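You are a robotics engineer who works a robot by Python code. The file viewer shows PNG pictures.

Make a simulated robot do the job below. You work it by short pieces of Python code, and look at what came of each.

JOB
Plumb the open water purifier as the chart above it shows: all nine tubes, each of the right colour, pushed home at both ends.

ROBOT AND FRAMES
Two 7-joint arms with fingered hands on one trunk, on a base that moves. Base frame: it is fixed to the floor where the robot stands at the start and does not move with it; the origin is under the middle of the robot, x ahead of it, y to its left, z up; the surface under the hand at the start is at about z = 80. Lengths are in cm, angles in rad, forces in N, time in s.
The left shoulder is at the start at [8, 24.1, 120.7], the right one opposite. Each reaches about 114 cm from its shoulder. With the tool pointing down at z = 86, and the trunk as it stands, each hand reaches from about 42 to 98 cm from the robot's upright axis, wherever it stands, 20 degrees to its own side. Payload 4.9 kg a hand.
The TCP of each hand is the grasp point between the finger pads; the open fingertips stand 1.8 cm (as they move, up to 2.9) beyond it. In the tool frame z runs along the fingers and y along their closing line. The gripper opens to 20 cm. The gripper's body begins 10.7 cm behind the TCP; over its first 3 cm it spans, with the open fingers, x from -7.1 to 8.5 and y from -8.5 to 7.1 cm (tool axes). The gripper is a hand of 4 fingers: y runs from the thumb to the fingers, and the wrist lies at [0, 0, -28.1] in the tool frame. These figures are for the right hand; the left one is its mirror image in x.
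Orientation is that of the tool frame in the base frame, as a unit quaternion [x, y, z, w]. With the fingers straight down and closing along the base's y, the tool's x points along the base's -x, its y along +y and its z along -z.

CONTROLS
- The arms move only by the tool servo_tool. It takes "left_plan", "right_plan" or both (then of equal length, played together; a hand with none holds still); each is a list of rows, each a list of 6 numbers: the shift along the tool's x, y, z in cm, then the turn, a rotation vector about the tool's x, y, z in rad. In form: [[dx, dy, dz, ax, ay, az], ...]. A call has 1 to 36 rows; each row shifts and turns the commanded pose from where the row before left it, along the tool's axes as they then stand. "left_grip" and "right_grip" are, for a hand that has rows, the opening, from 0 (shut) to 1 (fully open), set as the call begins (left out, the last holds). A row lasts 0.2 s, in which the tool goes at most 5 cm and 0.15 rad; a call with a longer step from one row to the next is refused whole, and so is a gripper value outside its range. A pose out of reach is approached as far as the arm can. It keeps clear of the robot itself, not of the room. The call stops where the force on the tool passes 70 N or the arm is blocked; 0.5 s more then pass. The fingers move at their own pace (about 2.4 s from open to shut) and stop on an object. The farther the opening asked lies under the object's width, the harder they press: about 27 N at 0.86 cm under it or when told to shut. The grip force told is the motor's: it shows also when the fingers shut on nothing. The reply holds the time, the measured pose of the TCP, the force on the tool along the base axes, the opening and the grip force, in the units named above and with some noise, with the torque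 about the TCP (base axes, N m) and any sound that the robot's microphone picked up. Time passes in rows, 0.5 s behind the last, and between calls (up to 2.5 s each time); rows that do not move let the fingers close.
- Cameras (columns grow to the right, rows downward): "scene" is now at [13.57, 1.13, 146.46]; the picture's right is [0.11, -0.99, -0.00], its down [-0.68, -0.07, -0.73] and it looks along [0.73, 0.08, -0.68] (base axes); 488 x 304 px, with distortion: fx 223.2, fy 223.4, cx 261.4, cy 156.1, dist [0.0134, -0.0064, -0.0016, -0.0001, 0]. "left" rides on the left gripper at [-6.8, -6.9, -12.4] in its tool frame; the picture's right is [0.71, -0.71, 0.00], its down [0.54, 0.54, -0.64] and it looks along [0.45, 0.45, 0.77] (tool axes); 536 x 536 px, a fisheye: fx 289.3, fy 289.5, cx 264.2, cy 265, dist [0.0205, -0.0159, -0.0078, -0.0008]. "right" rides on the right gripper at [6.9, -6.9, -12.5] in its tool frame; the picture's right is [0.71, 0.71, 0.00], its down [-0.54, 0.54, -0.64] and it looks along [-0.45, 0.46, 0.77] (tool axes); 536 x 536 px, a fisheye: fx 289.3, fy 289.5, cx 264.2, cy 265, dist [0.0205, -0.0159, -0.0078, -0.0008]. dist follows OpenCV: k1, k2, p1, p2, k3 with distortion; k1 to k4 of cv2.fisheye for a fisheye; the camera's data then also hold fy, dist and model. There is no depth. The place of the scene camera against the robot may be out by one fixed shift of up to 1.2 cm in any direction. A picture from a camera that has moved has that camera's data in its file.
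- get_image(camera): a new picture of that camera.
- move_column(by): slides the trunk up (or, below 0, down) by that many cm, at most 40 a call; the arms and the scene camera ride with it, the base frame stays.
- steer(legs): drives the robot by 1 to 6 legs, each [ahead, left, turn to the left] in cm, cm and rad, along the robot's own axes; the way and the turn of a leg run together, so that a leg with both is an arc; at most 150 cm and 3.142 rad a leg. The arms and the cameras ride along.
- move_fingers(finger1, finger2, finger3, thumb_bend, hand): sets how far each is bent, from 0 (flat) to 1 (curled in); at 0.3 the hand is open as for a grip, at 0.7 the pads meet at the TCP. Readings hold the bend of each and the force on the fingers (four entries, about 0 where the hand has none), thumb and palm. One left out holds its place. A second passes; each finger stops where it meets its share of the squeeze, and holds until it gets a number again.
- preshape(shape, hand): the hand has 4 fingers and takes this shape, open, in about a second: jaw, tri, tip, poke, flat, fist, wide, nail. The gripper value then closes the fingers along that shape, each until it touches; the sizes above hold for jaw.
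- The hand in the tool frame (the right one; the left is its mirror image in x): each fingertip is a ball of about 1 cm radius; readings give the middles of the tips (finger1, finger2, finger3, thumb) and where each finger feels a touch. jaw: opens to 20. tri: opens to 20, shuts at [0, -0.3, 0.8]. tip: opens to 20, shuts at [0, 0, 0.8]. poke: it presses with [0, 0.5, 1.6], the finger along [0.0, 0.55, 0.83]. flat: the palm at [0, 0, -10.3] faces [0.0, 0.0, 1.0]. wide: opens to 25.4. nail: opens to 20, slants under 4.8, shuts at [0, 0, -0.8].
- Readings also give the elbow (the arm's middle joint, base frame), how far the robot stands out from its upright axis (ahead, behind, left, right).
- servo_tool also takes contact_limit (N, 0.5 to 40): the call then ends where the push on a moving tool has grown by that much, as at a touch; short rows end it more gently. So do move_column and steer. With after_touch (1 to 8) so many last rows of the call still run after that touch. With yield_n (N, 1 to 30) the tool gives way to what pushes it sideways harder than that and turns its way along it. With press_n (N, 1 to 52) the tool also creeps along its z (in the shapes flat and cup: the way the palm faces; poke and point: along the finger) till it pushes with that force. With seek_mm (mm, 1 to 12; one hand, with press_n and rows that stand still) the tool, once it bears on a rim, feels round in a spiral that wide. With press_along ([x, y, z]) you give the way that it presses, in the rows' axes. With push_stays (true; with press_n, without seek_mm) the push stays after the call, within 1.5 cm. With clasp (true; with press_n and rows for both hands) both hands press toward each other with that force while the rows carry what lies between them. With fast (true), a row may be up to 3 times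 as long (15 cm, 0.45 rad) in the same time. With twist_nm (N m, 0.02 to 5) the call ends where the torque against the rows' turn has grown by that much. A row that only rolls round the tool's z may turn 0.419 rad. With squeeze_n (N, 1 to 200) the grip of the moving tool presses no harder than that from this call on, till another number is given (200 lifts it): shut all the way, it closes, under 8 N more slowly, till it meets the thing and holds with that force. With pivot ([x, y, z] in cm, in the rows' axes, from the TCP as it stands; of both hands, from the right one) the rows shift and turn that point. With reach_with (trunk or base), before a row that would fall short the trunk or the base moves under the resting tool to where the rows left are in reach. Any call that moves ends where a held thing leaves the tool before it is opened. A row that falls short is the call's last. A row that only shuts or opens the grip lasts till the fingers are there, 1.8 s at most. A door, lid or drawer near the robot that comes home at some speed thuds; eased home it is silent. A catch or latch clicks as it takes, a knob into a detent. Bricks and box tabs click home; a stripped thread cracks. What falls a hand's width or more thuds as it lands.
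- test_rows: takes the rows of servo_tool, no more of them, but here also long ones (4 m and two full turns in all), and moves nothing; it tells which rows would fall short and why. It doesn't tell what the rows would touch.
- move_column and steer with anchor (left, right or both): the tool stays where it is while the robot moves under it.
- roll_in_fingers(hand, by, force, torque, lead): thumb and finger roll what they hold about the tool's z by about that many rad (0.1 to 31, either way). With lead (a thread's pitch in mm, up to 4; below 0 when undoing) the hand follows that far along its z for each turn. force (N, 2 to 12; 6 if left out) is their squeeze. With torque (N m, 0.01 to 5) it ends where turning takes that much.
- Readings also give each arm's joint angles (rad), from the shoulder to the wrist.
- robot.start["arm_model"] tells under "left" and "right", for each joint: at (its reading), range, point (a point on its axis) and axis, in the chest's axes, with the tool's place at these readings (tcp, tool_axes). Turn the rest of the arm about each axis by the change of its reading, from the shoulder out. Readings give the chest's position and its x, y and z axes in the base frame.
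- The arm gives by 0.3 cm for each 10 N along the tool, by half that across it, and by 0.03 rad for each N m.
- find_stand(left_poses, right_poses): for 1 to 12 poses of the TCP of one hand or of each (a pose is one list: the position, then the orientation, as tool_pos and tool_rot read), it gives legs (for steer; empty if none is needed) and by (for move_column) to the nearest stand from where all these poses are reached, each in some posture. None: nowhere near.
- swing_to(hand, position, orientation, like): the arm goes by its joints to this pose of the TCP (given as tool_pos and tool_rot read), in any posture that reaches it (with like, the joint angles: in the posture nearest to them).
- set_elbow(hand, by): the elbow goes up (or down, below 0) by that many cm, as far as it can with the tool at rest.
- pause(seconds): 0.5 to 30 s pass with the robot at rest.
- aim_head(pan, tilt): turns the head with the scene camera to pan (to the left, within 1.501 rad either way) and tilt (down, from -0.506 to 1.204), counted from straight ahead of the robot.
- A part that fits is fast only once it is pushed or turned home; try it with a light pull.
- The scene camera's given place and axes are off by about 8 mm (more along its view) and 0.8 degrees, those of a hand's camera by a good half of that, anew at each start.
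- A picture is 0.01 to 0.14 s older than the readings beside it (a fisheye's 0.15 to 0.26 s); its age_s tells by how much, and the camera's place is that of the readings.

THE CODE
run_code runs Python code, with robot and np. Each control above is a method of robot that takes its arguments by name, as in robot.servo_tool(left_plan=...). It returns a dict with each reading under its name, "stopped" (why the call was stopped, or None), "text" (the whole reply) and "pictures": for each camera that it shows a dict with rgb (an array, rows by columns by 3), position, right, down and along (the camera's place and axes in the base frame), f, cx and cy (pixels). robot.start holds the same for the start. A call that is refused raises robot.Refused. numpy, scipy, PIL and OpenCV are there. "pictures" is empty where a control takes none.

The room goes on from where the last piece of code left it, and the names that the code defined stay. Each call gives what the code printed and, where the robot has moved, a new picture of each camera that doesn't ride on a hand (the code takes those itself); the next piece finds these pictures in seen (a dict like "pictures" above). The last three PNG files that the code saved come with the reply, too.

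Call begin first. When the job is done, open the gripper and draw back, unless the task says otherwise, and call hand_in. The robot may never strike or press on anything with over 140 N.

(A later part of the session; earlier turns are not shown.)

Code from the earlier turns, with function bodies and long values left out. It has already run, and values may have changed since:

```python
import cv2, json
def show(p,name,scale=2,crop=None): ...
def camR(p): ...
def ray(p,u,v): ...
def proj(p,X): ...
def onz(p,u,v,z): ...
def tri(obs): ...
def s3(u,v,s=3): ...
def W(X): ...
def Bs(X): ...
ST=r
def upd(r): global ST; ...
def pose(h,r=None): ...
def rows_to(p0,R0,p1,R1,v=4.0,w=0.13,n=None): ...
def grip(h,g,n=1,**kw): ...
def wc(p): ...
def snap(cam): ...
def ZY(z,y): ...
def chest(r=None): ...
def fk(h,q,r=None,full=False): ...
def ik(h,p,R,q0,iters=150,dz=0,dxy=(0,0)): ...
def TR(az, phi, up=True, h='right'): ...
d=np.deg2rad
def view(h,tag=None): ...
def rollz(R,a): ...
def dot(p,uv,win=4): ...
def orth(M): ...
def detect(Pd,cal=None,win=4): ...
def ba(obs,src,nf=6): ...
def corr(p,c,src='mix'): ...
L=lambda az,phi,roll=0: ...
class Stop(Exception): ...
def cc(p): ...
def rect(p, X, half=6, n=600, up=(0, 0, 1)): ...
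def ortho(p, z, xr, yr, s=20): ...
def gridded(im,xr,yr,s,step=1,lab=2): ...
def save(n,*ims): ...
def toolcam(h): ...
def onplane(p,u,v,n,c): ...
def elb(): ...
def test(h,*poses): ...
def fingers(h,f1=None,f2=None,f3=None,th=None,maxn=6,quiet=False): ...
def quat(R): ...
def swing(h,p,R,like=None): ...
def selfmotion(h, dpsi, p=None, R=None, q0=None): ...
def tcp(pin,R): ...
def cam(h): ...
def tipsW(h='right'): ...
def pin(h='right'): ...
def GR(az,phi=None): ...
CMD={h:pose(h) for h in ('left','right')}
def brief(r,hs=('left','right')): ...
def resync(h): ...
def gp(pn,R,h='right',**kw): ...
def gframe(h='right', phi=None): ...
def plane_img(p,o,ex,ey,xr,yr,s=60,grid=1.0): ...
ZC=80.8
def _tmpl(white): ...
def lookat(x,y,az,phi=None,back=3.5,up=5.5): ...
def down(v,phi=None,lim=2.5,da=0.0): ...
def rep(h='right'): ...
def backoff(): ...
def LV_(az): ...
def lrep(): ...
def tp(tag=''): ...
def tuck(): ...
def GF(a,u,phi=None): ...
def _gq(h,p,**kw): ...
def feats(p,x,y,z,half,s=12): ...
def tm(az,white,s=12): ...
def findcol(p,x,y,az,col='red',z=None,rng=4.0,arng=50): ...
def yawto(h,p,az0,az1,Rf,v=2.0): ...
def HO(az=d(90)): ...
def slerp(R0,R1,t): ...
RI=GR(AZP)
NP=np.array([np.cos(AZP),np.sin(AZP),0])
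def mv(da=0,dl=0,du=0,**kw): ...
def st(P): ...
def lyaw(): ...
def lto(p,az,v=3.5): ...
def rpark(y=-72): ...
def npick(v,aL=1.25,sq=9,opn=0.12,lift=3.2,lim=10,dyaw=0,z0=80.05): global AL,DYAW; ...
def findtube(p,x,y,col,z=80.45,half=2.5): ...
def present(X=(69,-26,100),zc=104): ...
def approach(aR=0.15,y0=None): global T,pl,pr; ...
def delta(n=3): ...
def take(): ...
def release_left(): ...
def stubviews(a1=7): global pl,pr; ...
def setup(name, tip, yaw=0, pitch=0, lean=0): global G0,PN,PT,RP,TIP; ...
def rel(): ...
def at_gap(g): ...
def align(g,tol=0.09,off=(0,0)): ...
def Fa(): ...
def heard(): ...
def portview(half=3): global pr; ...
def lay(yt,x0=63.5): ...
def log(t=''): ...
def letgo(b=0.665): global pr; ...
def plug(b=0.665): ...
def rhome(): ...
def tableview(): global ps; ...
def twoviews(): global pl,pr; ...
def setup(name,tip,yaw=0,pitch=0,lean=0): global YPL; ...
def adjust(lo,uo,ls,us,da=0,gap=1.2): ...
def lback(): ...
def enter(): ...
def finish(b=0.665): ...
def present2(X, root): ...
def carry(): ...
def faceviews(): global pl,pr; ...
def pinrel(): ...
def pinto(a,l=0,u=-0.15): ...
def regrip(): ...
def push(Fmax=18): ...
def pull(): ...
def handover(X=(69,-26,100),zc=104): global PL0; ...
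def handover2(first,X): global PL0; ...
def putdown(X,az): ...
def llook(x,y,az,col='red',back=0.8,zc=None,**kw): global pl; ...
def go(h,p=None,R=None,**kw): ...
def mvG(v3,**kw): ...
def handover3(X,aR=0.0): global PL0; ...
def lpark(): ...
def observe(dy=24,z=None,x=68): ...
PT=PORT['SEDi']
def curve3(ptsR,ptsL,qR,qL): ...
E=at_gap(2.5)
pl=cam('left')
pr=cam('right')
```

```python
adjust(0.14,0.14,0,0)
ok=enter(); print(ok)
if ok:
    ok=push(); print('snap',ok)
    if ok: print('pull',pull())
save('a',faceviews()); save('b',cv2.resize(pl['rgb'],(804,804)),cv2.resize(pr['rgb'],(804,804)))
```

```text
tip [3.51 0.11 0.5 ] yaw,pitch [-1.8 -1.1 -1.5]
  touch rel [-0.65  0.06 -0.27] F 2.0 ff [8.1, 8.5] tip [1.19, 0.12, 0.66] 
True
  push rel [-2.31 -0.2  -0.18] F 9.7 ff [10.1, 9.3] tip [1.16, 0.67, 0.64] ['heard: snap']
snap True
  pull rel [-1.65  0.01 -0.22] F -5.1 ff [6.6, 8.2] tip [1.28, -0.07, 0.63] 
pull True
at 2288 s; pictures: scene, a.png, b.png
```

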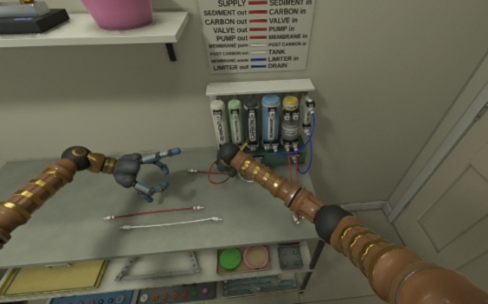

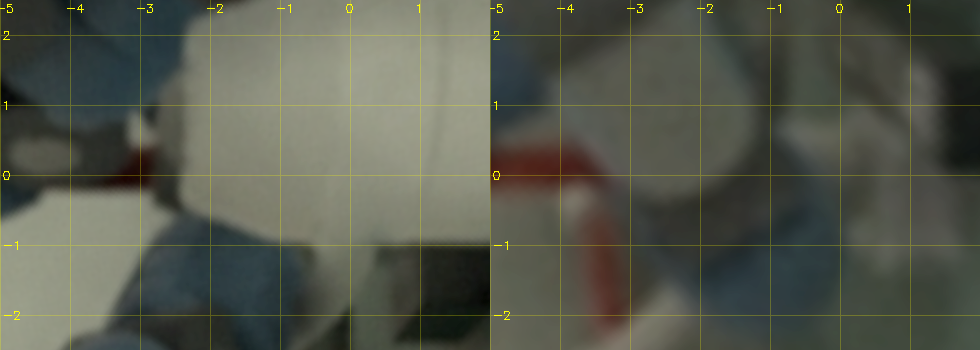

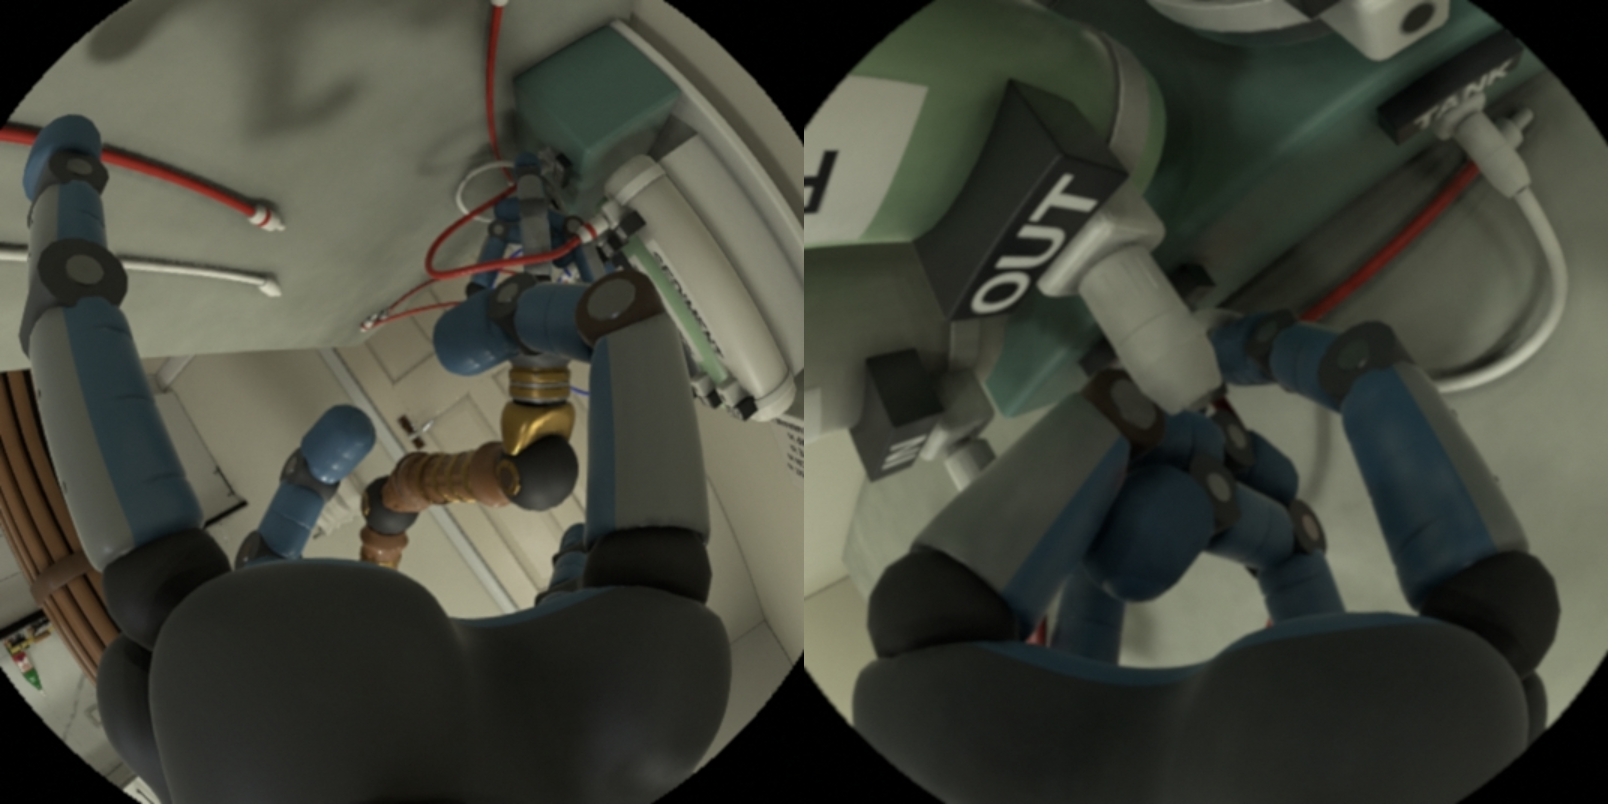

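```python
i1=letgo(); rep()
pl=cam('left')
save('b',cv2.resize(pl['rgb'],(804,804)),cv2.resize(pr['rgb'],(804,804)))
```

```text
pin [ 79.1  -17.93  93.28] tips [2.01 0.06 0.82] [-2.03  0.01  0.83] touch [] ff [0.0, 0.0, 0.1, 0.1] F [0.13 0.06 0.4 ]
at 2296 s; pictures: scene, b.png
```

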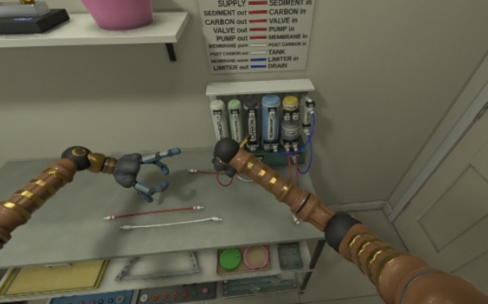

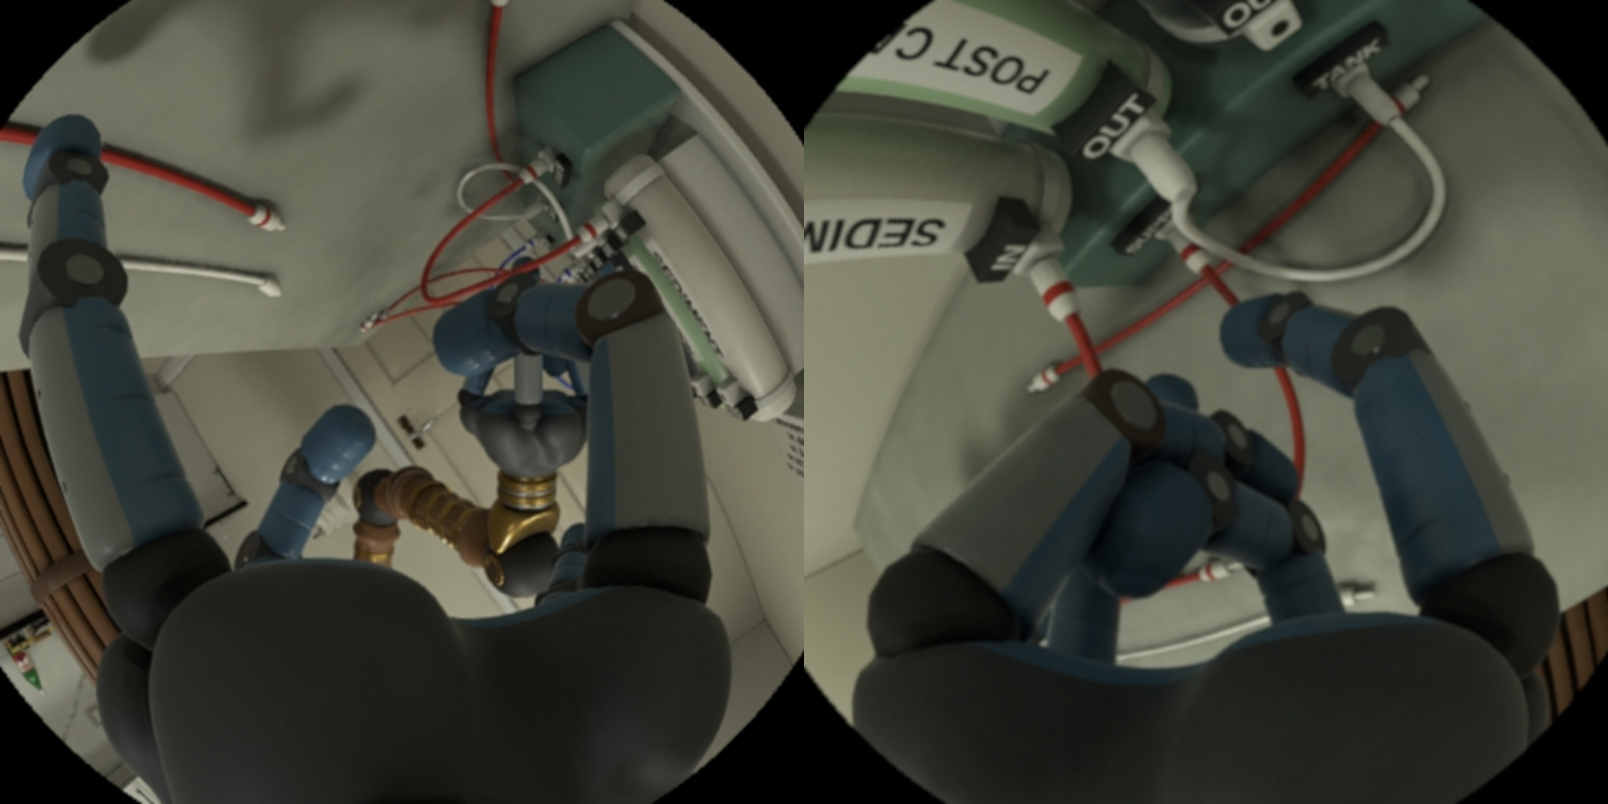

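```python
gp([74,-21,102],RI,v=1.5,contact_limit=5,quiet=True)
gp([58,-40,104],RI,quiet=True); fingers('right',0.635,None,0.635,None,quiet=True)
pr=cam('right')
xr=(50,90); yr=(-62,-30)
save('a',gridded(ortho(pr,ZC,xr,yr,20),xr,yr,20,step=2,lab=2),cv2.resize(pr['rgb'],(800,800)))
```

```text
at 2314 s; pictures: scene, a.png
```

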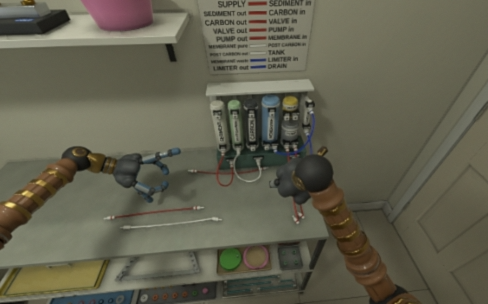

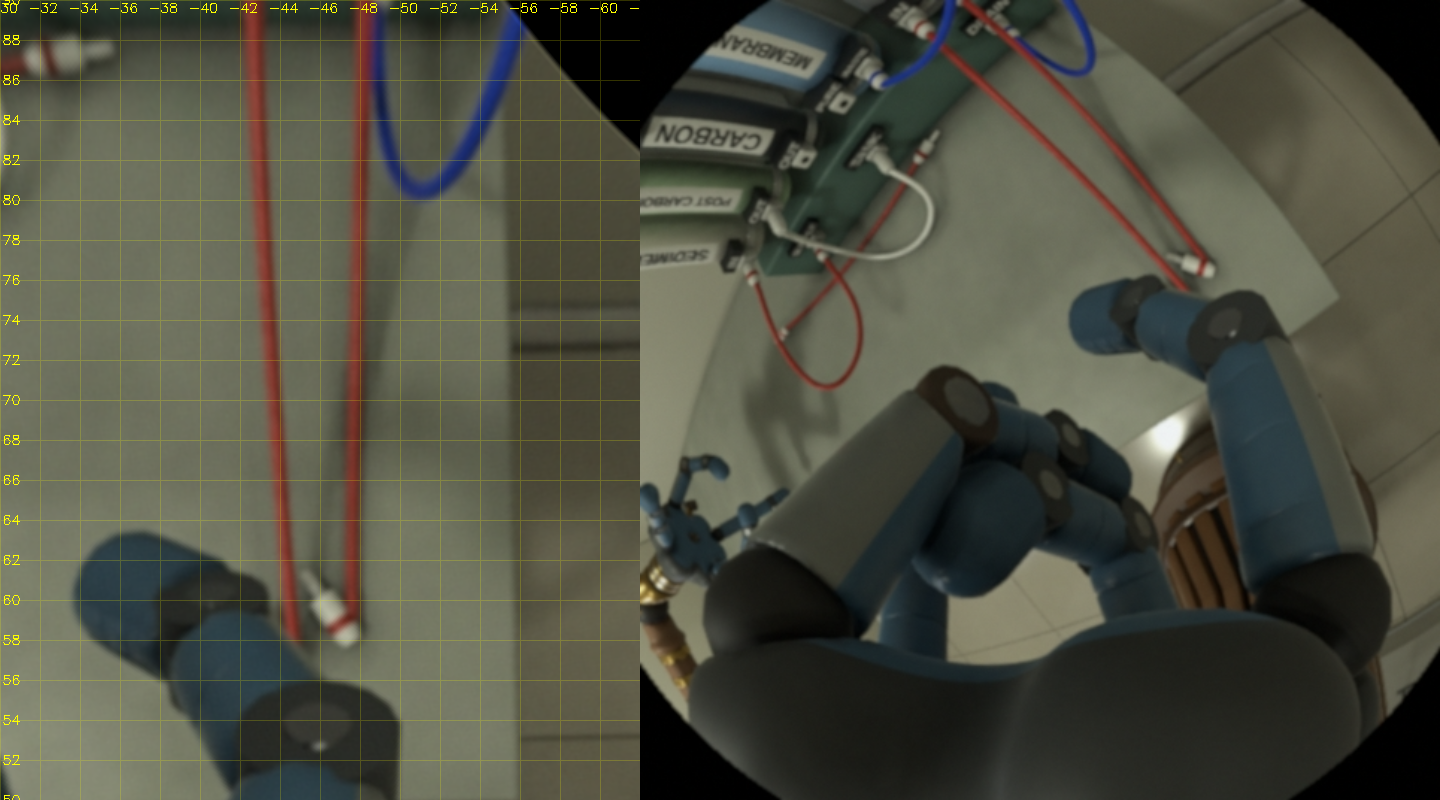

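```python
rpark(-82)
lback()
lto([56,-15,103],d(80)); lto([55,-42,101],d(45))
pl=cam('left'); elb()
xr=(48,72); yr=(-58,-32)
save('a',gridded(ortho(pl,ZC,xr,yr,30),xr,yr,30,step=2,lab=2),cv2.resize(pl['rgb'],(720,720)))
```

```text
elbows [ 50.85  -1.42 136.48] [  0.49 -93.2  129.06] q [0.087, 1.557, -1.749, 1.667, 1.536, -1.398, -2.346] [1.801, 1.403, -1.923, 2.103, 0.543, -0.459, -2.897]
at 2363 s; pictures: scene, a.png
```

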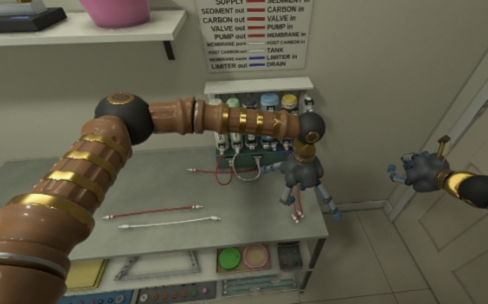

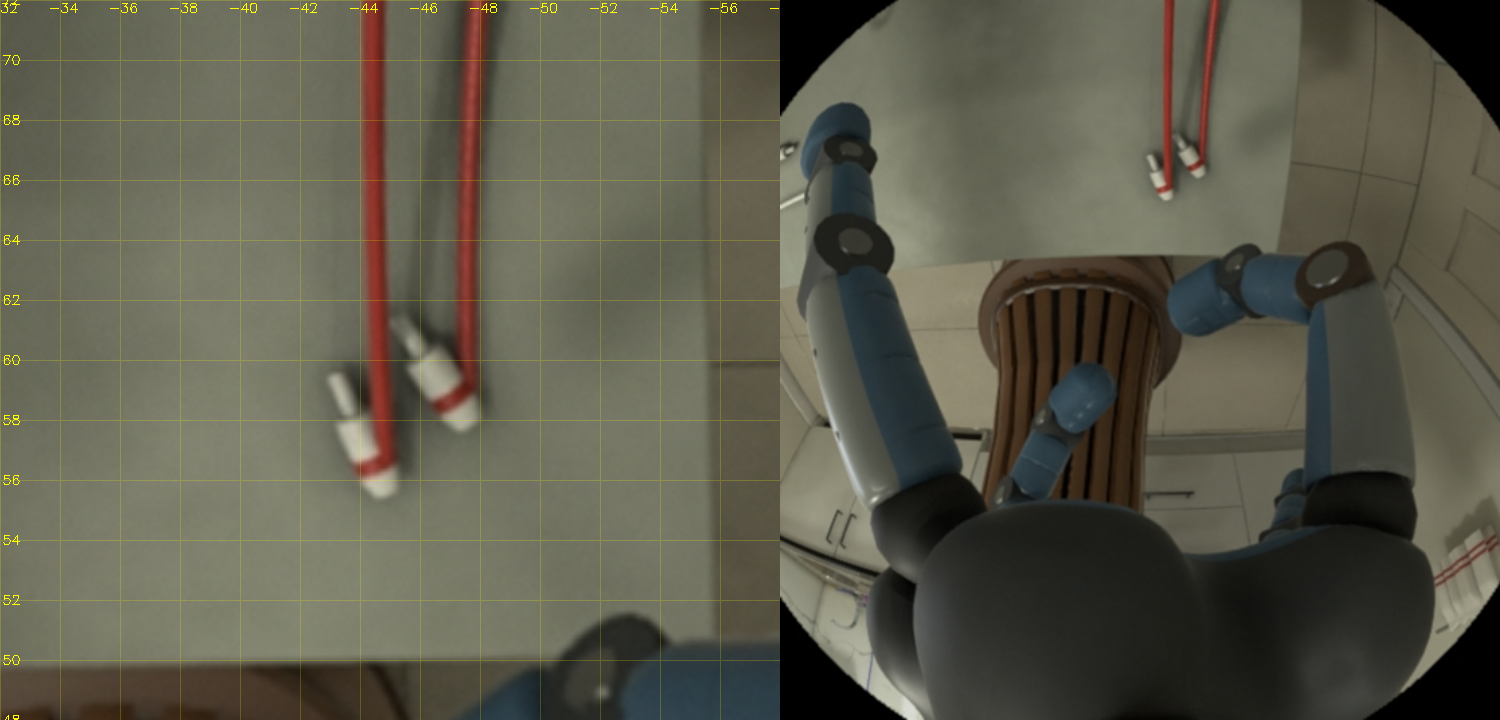

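```python
lto([63.5,-46.2,97],d(90)); grip('left',0.01,4)
go('left',[63.5,-46.15,90],quiet=True,v=1.5,contact_limit=4)
pl=cam('left'); lrep()
xr=(52,76); yr=(-58,-32)
save('a',gridded(ortho(pl,84.3,xr,yr,30),xr,yr,30,step=2,lab=2),cv2.resize(pl['rgb'],(720,720)))
```

```text
L tcp [ 63.36 -46.23  90.14] tips [-0.05  0.73 -0.94] [ 0.04 -0.71 -0.93] w 0.0 touch [] ff [0.0, 0.1, 0.0, 0.1] F [ 0.51 -0.69  0.5 ]
at 2374 s; pictures: scene, a.png
```

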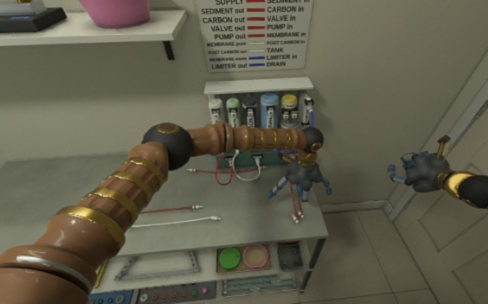

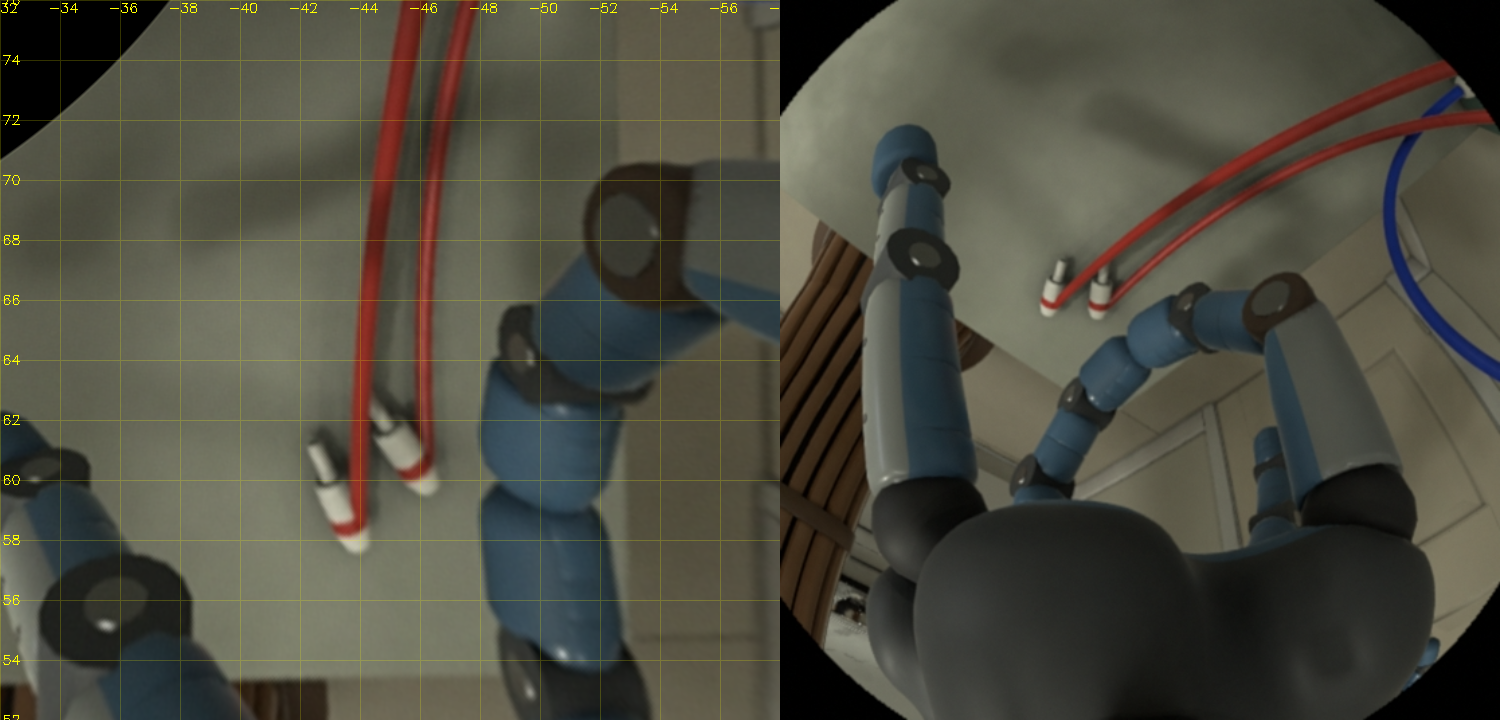

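```python
go('left',[65,-46.0,86],quiet=True,v=1.0,contact_limit=4); go('left',[65,-46.0,82.4],v=0.5,contact_limit=3,ok=True)
go('left',[65,-37.5,82.4],v=0.5,contact_limit=4,ok=True)
go('left',[65,-38.5,84],v=0.8,contact_limit=4,ok=True,quiet=True); go('left',[62,-40,97],v=2,contact_limit=4,ok=True,quiet=True)
lto([56,-41,99],d(60))
pl=cam('left')
xr=(48,72); yr=(-54,-28)
save('a',gridded(ortho(pl,ZC,xr,yr,30),xr,yr,30,step=2,lab=2),cv2.resize(pl['rgb'],(720,720)))
```

```text
L pin=[ 64.95 -46.19  81.44] z=[ 0. -0. -1.] F=[ 0.03  0.73 -0.4 ] ff=[0.1, 0.0, 0.0, 0.0] el=[ 48. -11. 125.]  
L pin=[ 64.93 -37.48  81.34] z=[ 0. -0. -1.] F=[-0.13  0.57 -0.2 ] ff=[0.0, 0.0, 0.0, 0.1] el=[ 49.  -2. 126.]
at 2394 s; pictures: scene, a.png
```

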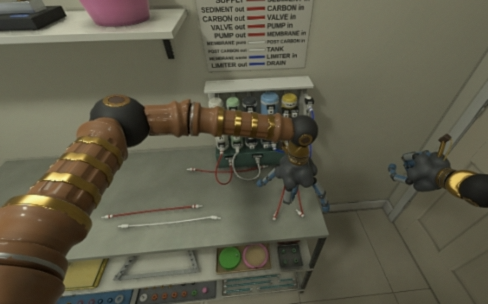

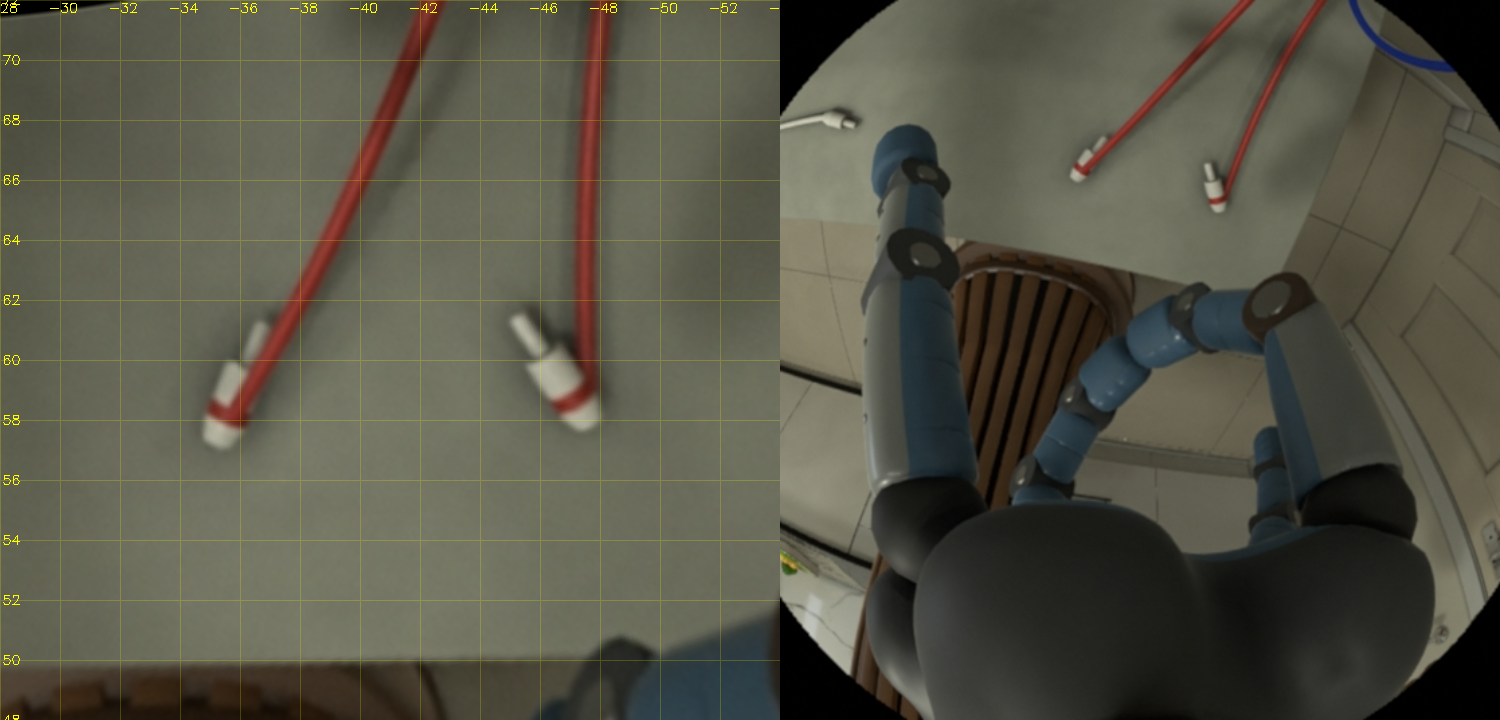

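```python
lto([59,-35.5,98],d(172))
go('left',[59.5,-35.7,91],LV_(d(172)),quiet=True,left_grip=0.125,v=1.0,contact_limit=4); pl=cam('left')
v,s,im=findcol(pl,58.2,-35.5,d(340),'red',arng=25,rng=2)
xr=(50,74); yr=(-48,-24)
save('a',gridded(ortho(pl,ZC,xr,yr,30),xr,yr,30,step=2,lab=2),cv2.resize(pl['rgb'],(720,720)),cv2.resize(im,(900,720)))
```

```text
collar at 58.47 -35.71 heading 339.0 score 0.68
at 2402 s; pictures: scene
```

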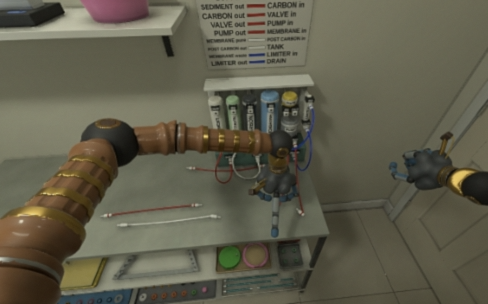

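```python
save('a',gridded(ortho(pl,ZC,xr,yr,30),xr,yr,30,step=2,lab=2),cv2.resize(pl['rgb'],(720,720))); save('b',cv2.resize(im,(600,480))); lrep()
```

```text
L tcp [ 59.57 -35.74  91.12] tips [ 0.02  2.19 -0.8 ] [-0.03 -2.37 -0.88] w 2.58 touch [] ff [0.0, 0.1, 0.0, 0.0] F [-0.54  0.28  1.2 ]
at 2402 s; pictures: a.png, b.png
```

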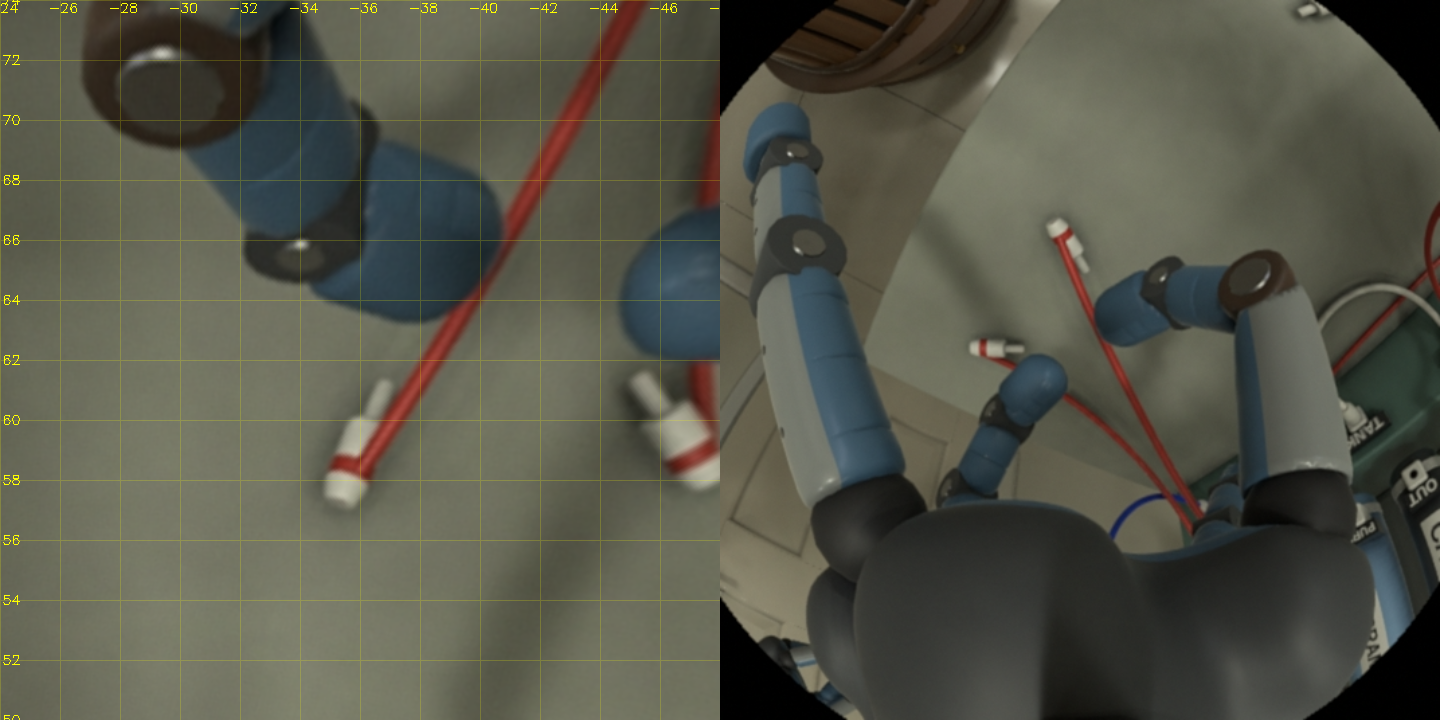

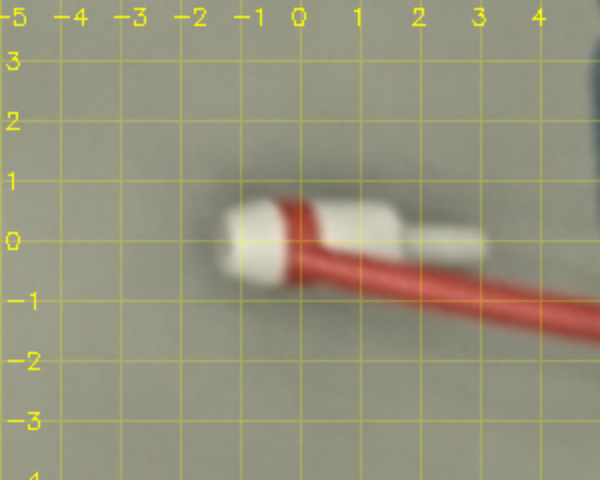

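```python
npick(v,aL=0.7,dyaw=d(172)-v[2],lift=3.2)
go('left',[61,-36,87],v=1,quiet=True,contact_limit=4)
lto([62,-35,88],d(230),v=1.0); lrep()
pl=cam('left'); i1=cv2.resize(pl['rgb'],(720,720))
lto([62,-33,87],d(280),v=1.0); lrep()
pl=cam('left'); save('a',i1,cv2.resize(pl['rgb'],(720,720)))
```

```text
L tcp [ 58.99 -35.91  80.09] tips [ 0.04  2.11 -0.82] [ 0.   -2.16 -0.79] w 2.38 touch [[-0.01, 2.04, 0.19], [-0.01, -2.14, 0.04]] ff [0.1, 0.8, 0.0, 0.0] F [0.63 0.32 1.  ]
 L tcp [ 59.23 -36.07  80.27] tips [ 0.06  1.4  -0.75] [-0.01 -1.41 -0.73] w 0.91 touch [[0.18, 0.69, -0.69], [13.48, 0.02, 0.44], [-0.03, -0.58, -0.7]] ff [0.0, 7.7, 3.4, 0.0] F [1.71 0.07 3.1 ]
 L tcp [ 58.99 -36.07  83.25] tips [ 0.06  1.4  -0.75] [-0.03 -1.34 -0.81] w 0.91 touch [[0.22, 0.72, -0.7], [-0.1, -0.57, -0.71]] ff [0.0, 7.6, 0.0, 0.1] F [-0.85 -0.03  0.1 ]
 AL 0.84
 L tcp [ 62.11 -35.02  87.87] tips [ 0.06  1.4  -0.75] [-0.08 -1.21 -0.75] w 0.9 touch [[0.11, 0.67, -0.62], [-0.18, -0.65, -0.69]] ff [0.0, 7.7, 0.0, 0.1] F [ 0.32  0.   -0.5 ]
 L tcp [ 62.11 -33.05  87.04] tips [ 0.06  1.4  -0.75] [-0.08 -1.21 -0.75] w 0.9 touch [[0.08, 0.63, -0.68], [-0.14, -0.58, -0.67]] ff [0.0, 8.0, 0.0, 0.0] F [ 1.27 -0.95 -0.1 ]
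at 2421 s; pictures: scene, a.png
```

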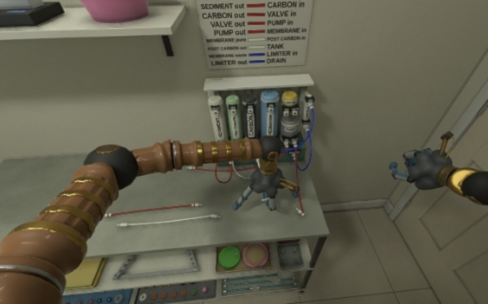

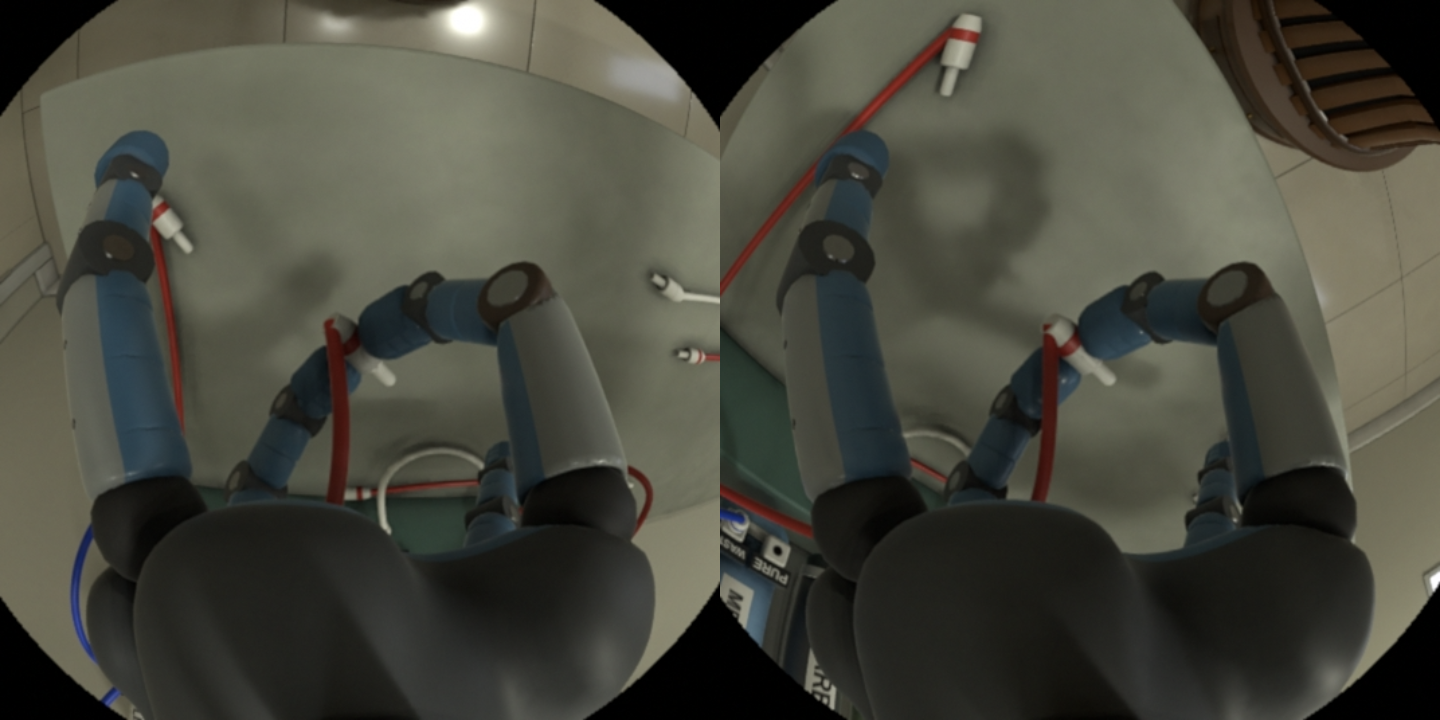

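```python
lto([62,-33,83.3],d(280),v=1.0); _gq('left',[62,-33,80.5],v=0.5,contact_limit=4); lrep()
grip('left',0.2,2); lrep()
go('left',CMD['left'][0]+[0,0,1.5],v=0.5,quiet=True,contact_limit=4); grip('left',0.5,3)
go('left',CMD['left'][0]+[0,0,4],v=0.8,quiet=True,contact_limit=4)
pl=cam('left'); i1=cv2.resize(pl['rgb'],(720,720))
go('left',CMD['left'][0]+[0,0,8],v=1.0,quiet=True,contact_limit=4)
pl=cam('left'); save('a',i1,cv2.resize(pl['rgb'],(720,720)))
```

```text
L tcp [ 61.97 -33.05  81.5 ] tips [ 0.06  1.4  -0.75] [-0.08 -1.21 -0.75] w 0.9 touch [[-11.74, 0.02, 1.46], [0.16, 0.66, -0.7], [-0.1, -0.62, -0.72]] ff [1.0, 8.2, 0.1, 0.0] F [ 2.78 -0.82  0.9 ]
 L tcp [ 61.99 -32.99  81.39] tips [-0.07  3.03 -0.74] [ 0.05 -2.96 -0.73] w 4.01 touch [] ff [0.0, 0.0, 0.1, 0.1] F [0.22 0.35 0.8 ]
at 2439 s; pictures: scene, a.png
```

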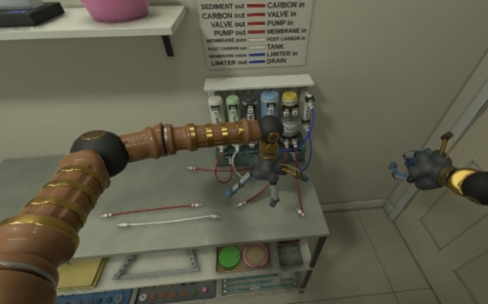

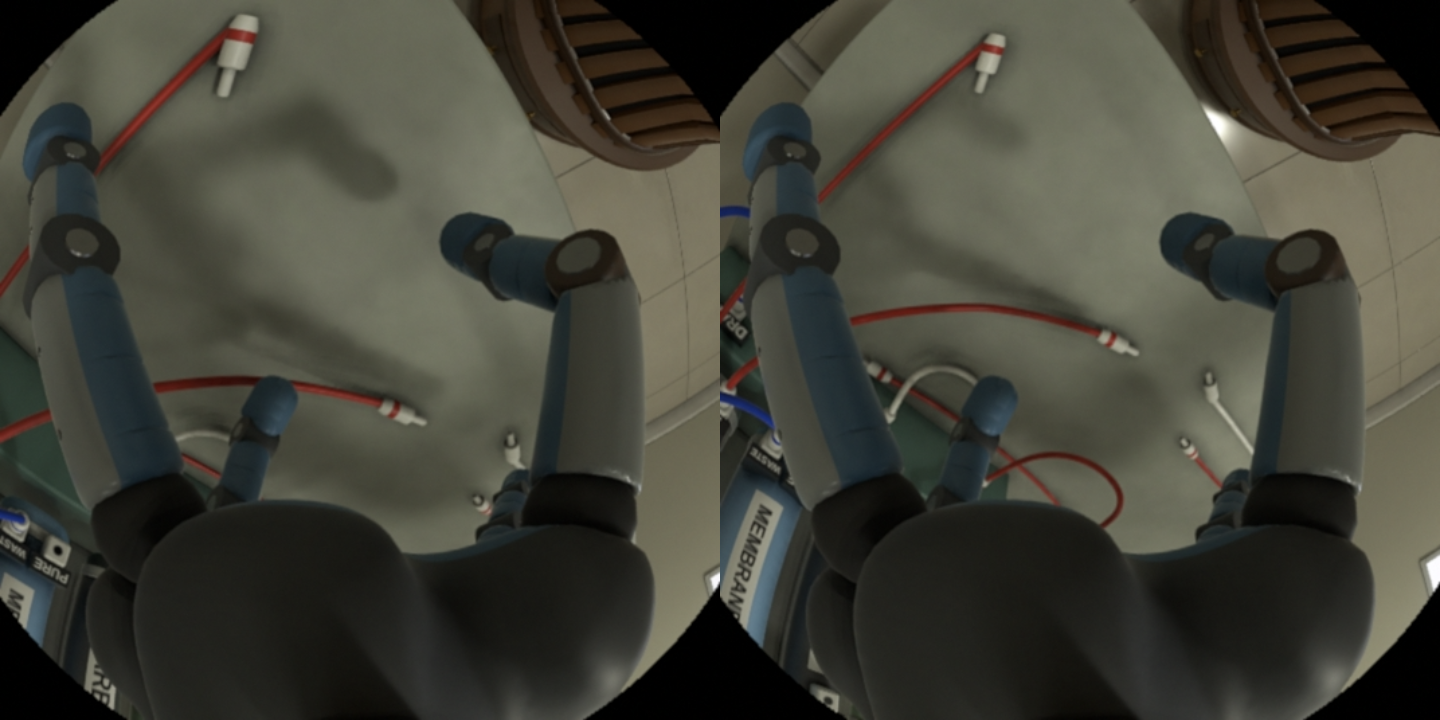

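```python
k=536/720
A=onz(pl,(1110-720)*k,338*k,ZC); B=onz(pl,(1136-720)*k,353*k,ZC); az=np.arctan2(*(B-A)[1::-1])%(2*np.pi); print(A,B,np.rad2deg(az))
v,s,im=llook(A[0],A[1],az,'red',arng=30); save('a',im)
```

```text
[ 65.46 -22.66  80.8 ] [ 64.38 -19.78  80.8 ] 110.5069428487569
collar at 65.60 -22.98 heading 112.5 score 0.79
at 2452 s; pictures: scene, a.png
```

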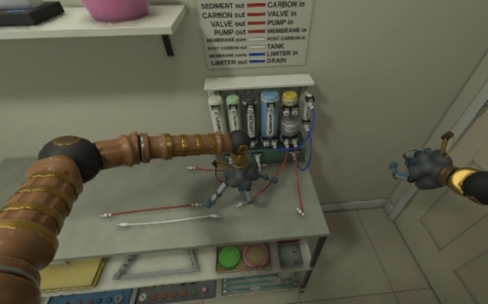

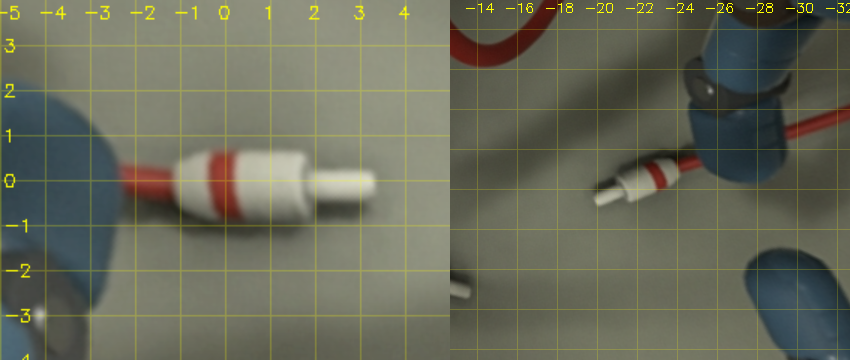

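```python
npick(v,aL=1.25,dyaw=d(-12))
handover2('PUMPi',(66,-33,98))
```

```text
L tcp [ 65.01 -21.93  80.19] tips [ 0.08  2.23 -0.83] [ 0.08 -2.1  -0.82] w 2.43 touch [[-0.01, 2.25, 0.24], [0.1, -2.13, 0.23]] ff [0.1, 1.3, 0.0, 0.0] F [ 1.74 -0.47  2.4 ]
 L tcp [ 65.03 -21.93  80.16] tips [-0.05  1.52 -0.9 ] [ 0.07 -1.46 -0.83] w 1.19 touch [[-13.73, 0.07, 0.29], [-0.21, 0.78, -0.76], [13.7, 0.03, 0.27], [0.09, -0.74, -0.75]] ff [2.6, 5.7, 2.1, 0.0] F [-0.57  0.19  5.5 ]
 L tcp [ 65.19 -21.97  83.38] tips [-0.05  1.52 -0.9 ] [ 0.07 -1.46 -0.83] w 1.19 touch [[-0.12, 0.82, -0.66], [0.09, -0.74, -0.84]] ff [0.0, 5.7, 0.1, 0.1] F [ 0.16  0.16 -1.  ]
 AL 1.19
span 21.47420356515007
 L tcp [ 65.9  -33.13  98.15] tips [-0.05  1.52 -0.9 ] [ 0.07 -1.46 -0.83] w 1.18 touch [[-0.05, 0.74, -0.73], [0.1, -0.6, -0.86]] ff [0.1, 5.6, 0.1, 0.0] F [-0.13  0.57 -0.5 ]
 delta(a,u) [0.09 0.1 ] sep 2.88 pin-left [-0.05 -1.31  0.77] [4.5, 0.0, 5.5]
 delta [ 0.06 -0.12] sep 2.80 [8.7, 0.0, 8.8]
at 2511 s; pictures: scene, b.png
```

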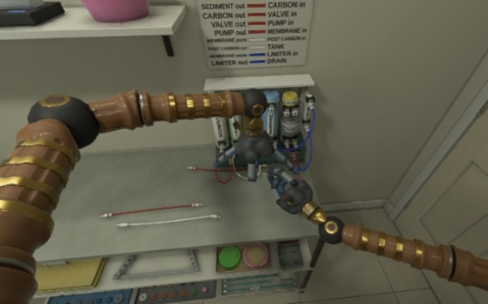

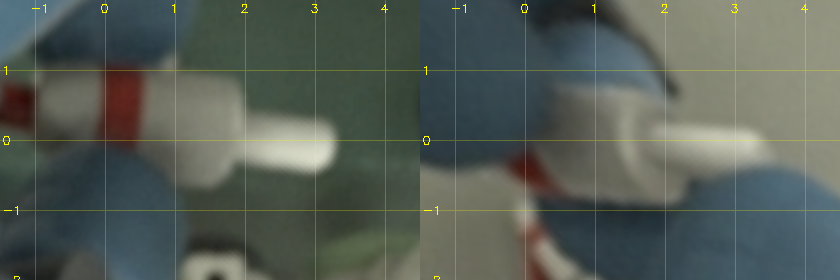

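```python
lpark(); setup('VALVo',[3.3,-0.02,-0.19],yaw=-5,pitch=-8,lean=25)
E=at_gap(4.0); print(E)
gp([68,-41,103],slerp(CMD['right'][1],RP,0.5),v=1.2,w=0.1,quiet=True,contact_limit=6); gp([72,-44,109],RP,v=1.2,w=0.1,quiet=True,contact_limit=6); gp(E,RP,v=1.0,quiet=True,contact_limit=6); gp(at_gap(1.2),RP,v=0.8,quiet=True,contact_limit=6); align(1.2); log('carried')
observe(dy=26,x=71,z=114)
save('a',twoviews()); save('b',cv2.resize(pl['rgb'],(720,720)),cv2.resize(pr['rgb'],(720,720))); print(delta(2)); elb()
```

```text
[ 80.75 -47.04 110.14]
  carried rel [ 1.22 -0.03  0.05] F -0.5 ff [8.4, 8.4] tip [1.22, 0.01, 0.51] 
rel [1.1  0.03 0.01] camL [-10.48  36.6   22.67] camR [-6.15 -7.29 14.4 ]
(array([ 0.07, -0.08]), np.float64(2.8))
elbows [ 36.07  28.44 122.39] [ 40.36 -71.87 117.52] q [0.88, 1.234, -1.4, 1.77, 1.822, -1.0, -2.258] [0.681, 1.11, -1.3, 1.854, 0.386, -1.703, -2.578]
at 2554 s; pictures: scene, a.png, b.png
```

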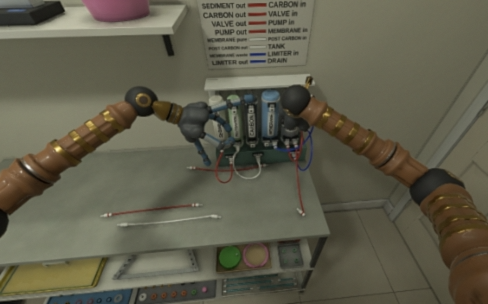

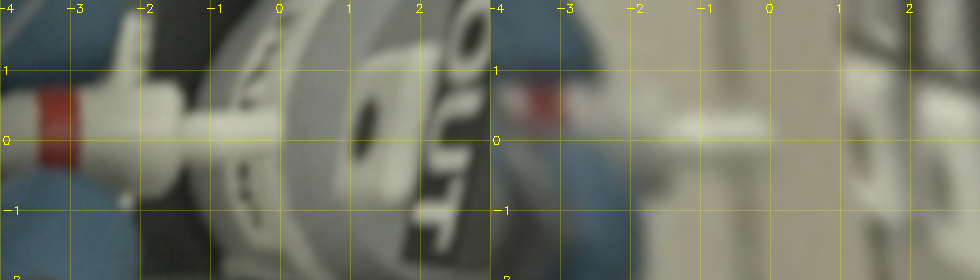

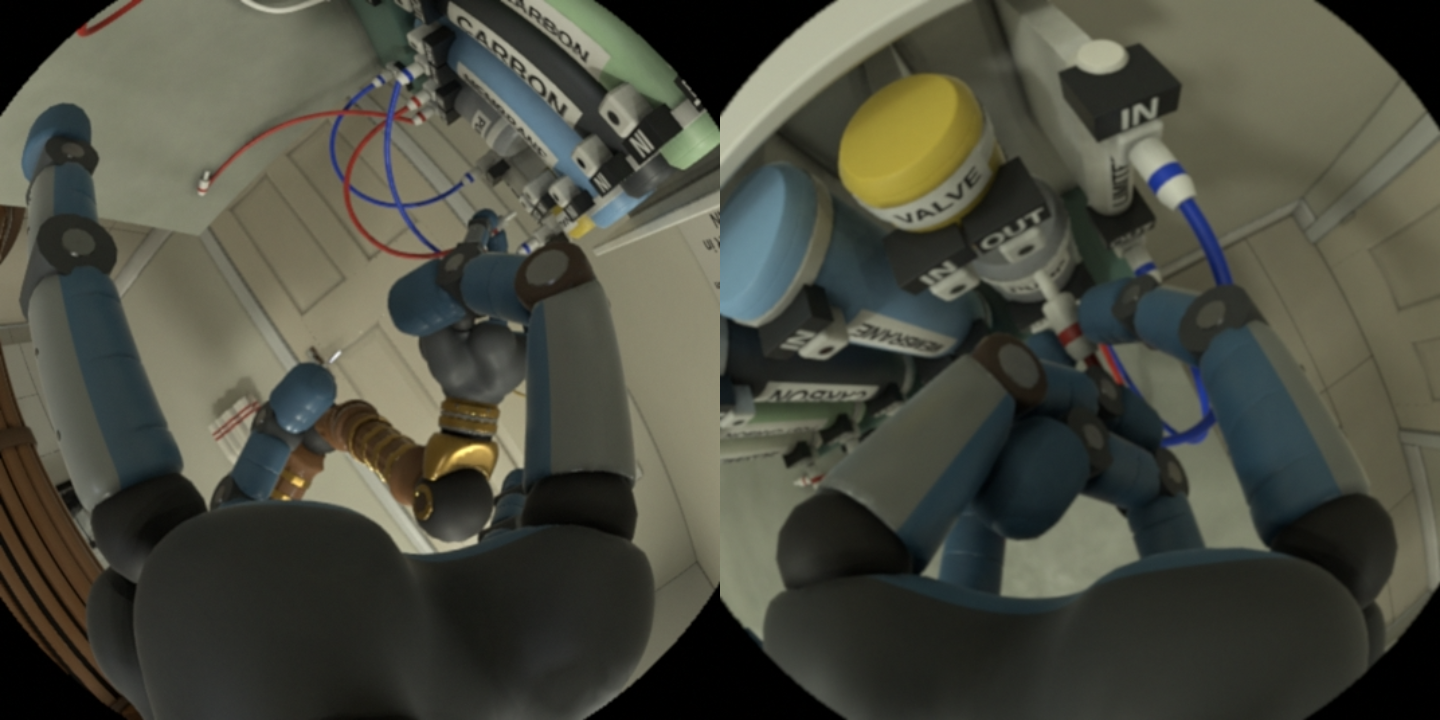

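```python
adjust(0.0,0.12,0,0)
i1=plug(); save('a',i1); save('b',cv2.resize(pr['rgb'],(720,720)))
```

```text
tip [ 3.31 -0.07 -0.1 ] yaw,pitch [-5.2 -7.7 25. ]
  touch rel [-0.49  0.    0.04] F -0.5 ff [9.2, 9.0] tip [1.12, -0.02, 0.45] 
  push rel [-1.15 -0.08 -0.2 ] F 9.6 ff [11.8, 10.9] tip [1.12, 0.41, 0.53] 
Traceback (most recent call last):
  File "code144", line 3, in <module>
    i1=plug(); save('a',i1); save('b',cv2.resize(pr['rgb'],(720,720)))
  File "code68", line 33, in plug
    if not push(): save('a',portview()); raise Stop('no snap')
                                         ^^^^^^^^^^^^^^^^^^^^^
Stop: no snap
at 2564 s; pictures: scene, a.png
```

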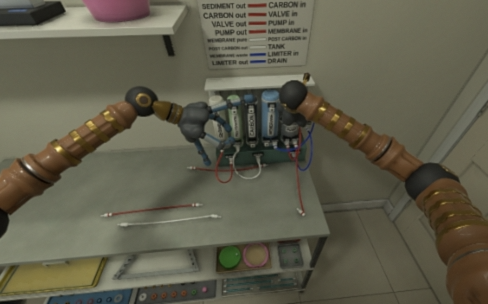

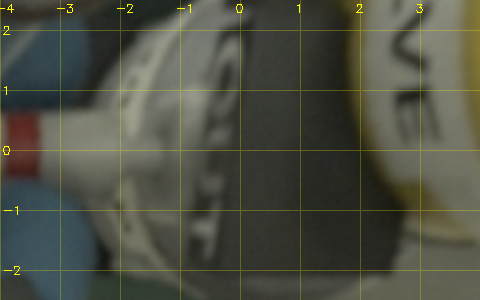

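```python
save('a',faceviews()); save('b',rect(pr,PT-1.0*NP,4,500)['rgb'],rect(pl,PT-1.0*NP,4,500)['rgb']); log(); print(pinrel(),delta(2),W(ST['right_wrist_force'])@G0)
```

```text
rel [-1.19 -0.05 -0.21] F 9.1 ff [11.5, 10.8] tip [1.12, 0.41, 0.53] 
[-2.1  -0.19 -0.13] (array([0.06, 0.1 ]), np.float64(2.67)) [-9.6   0.07  1.58]
at 2566 s; pictures: scene, a.png, b.png
```

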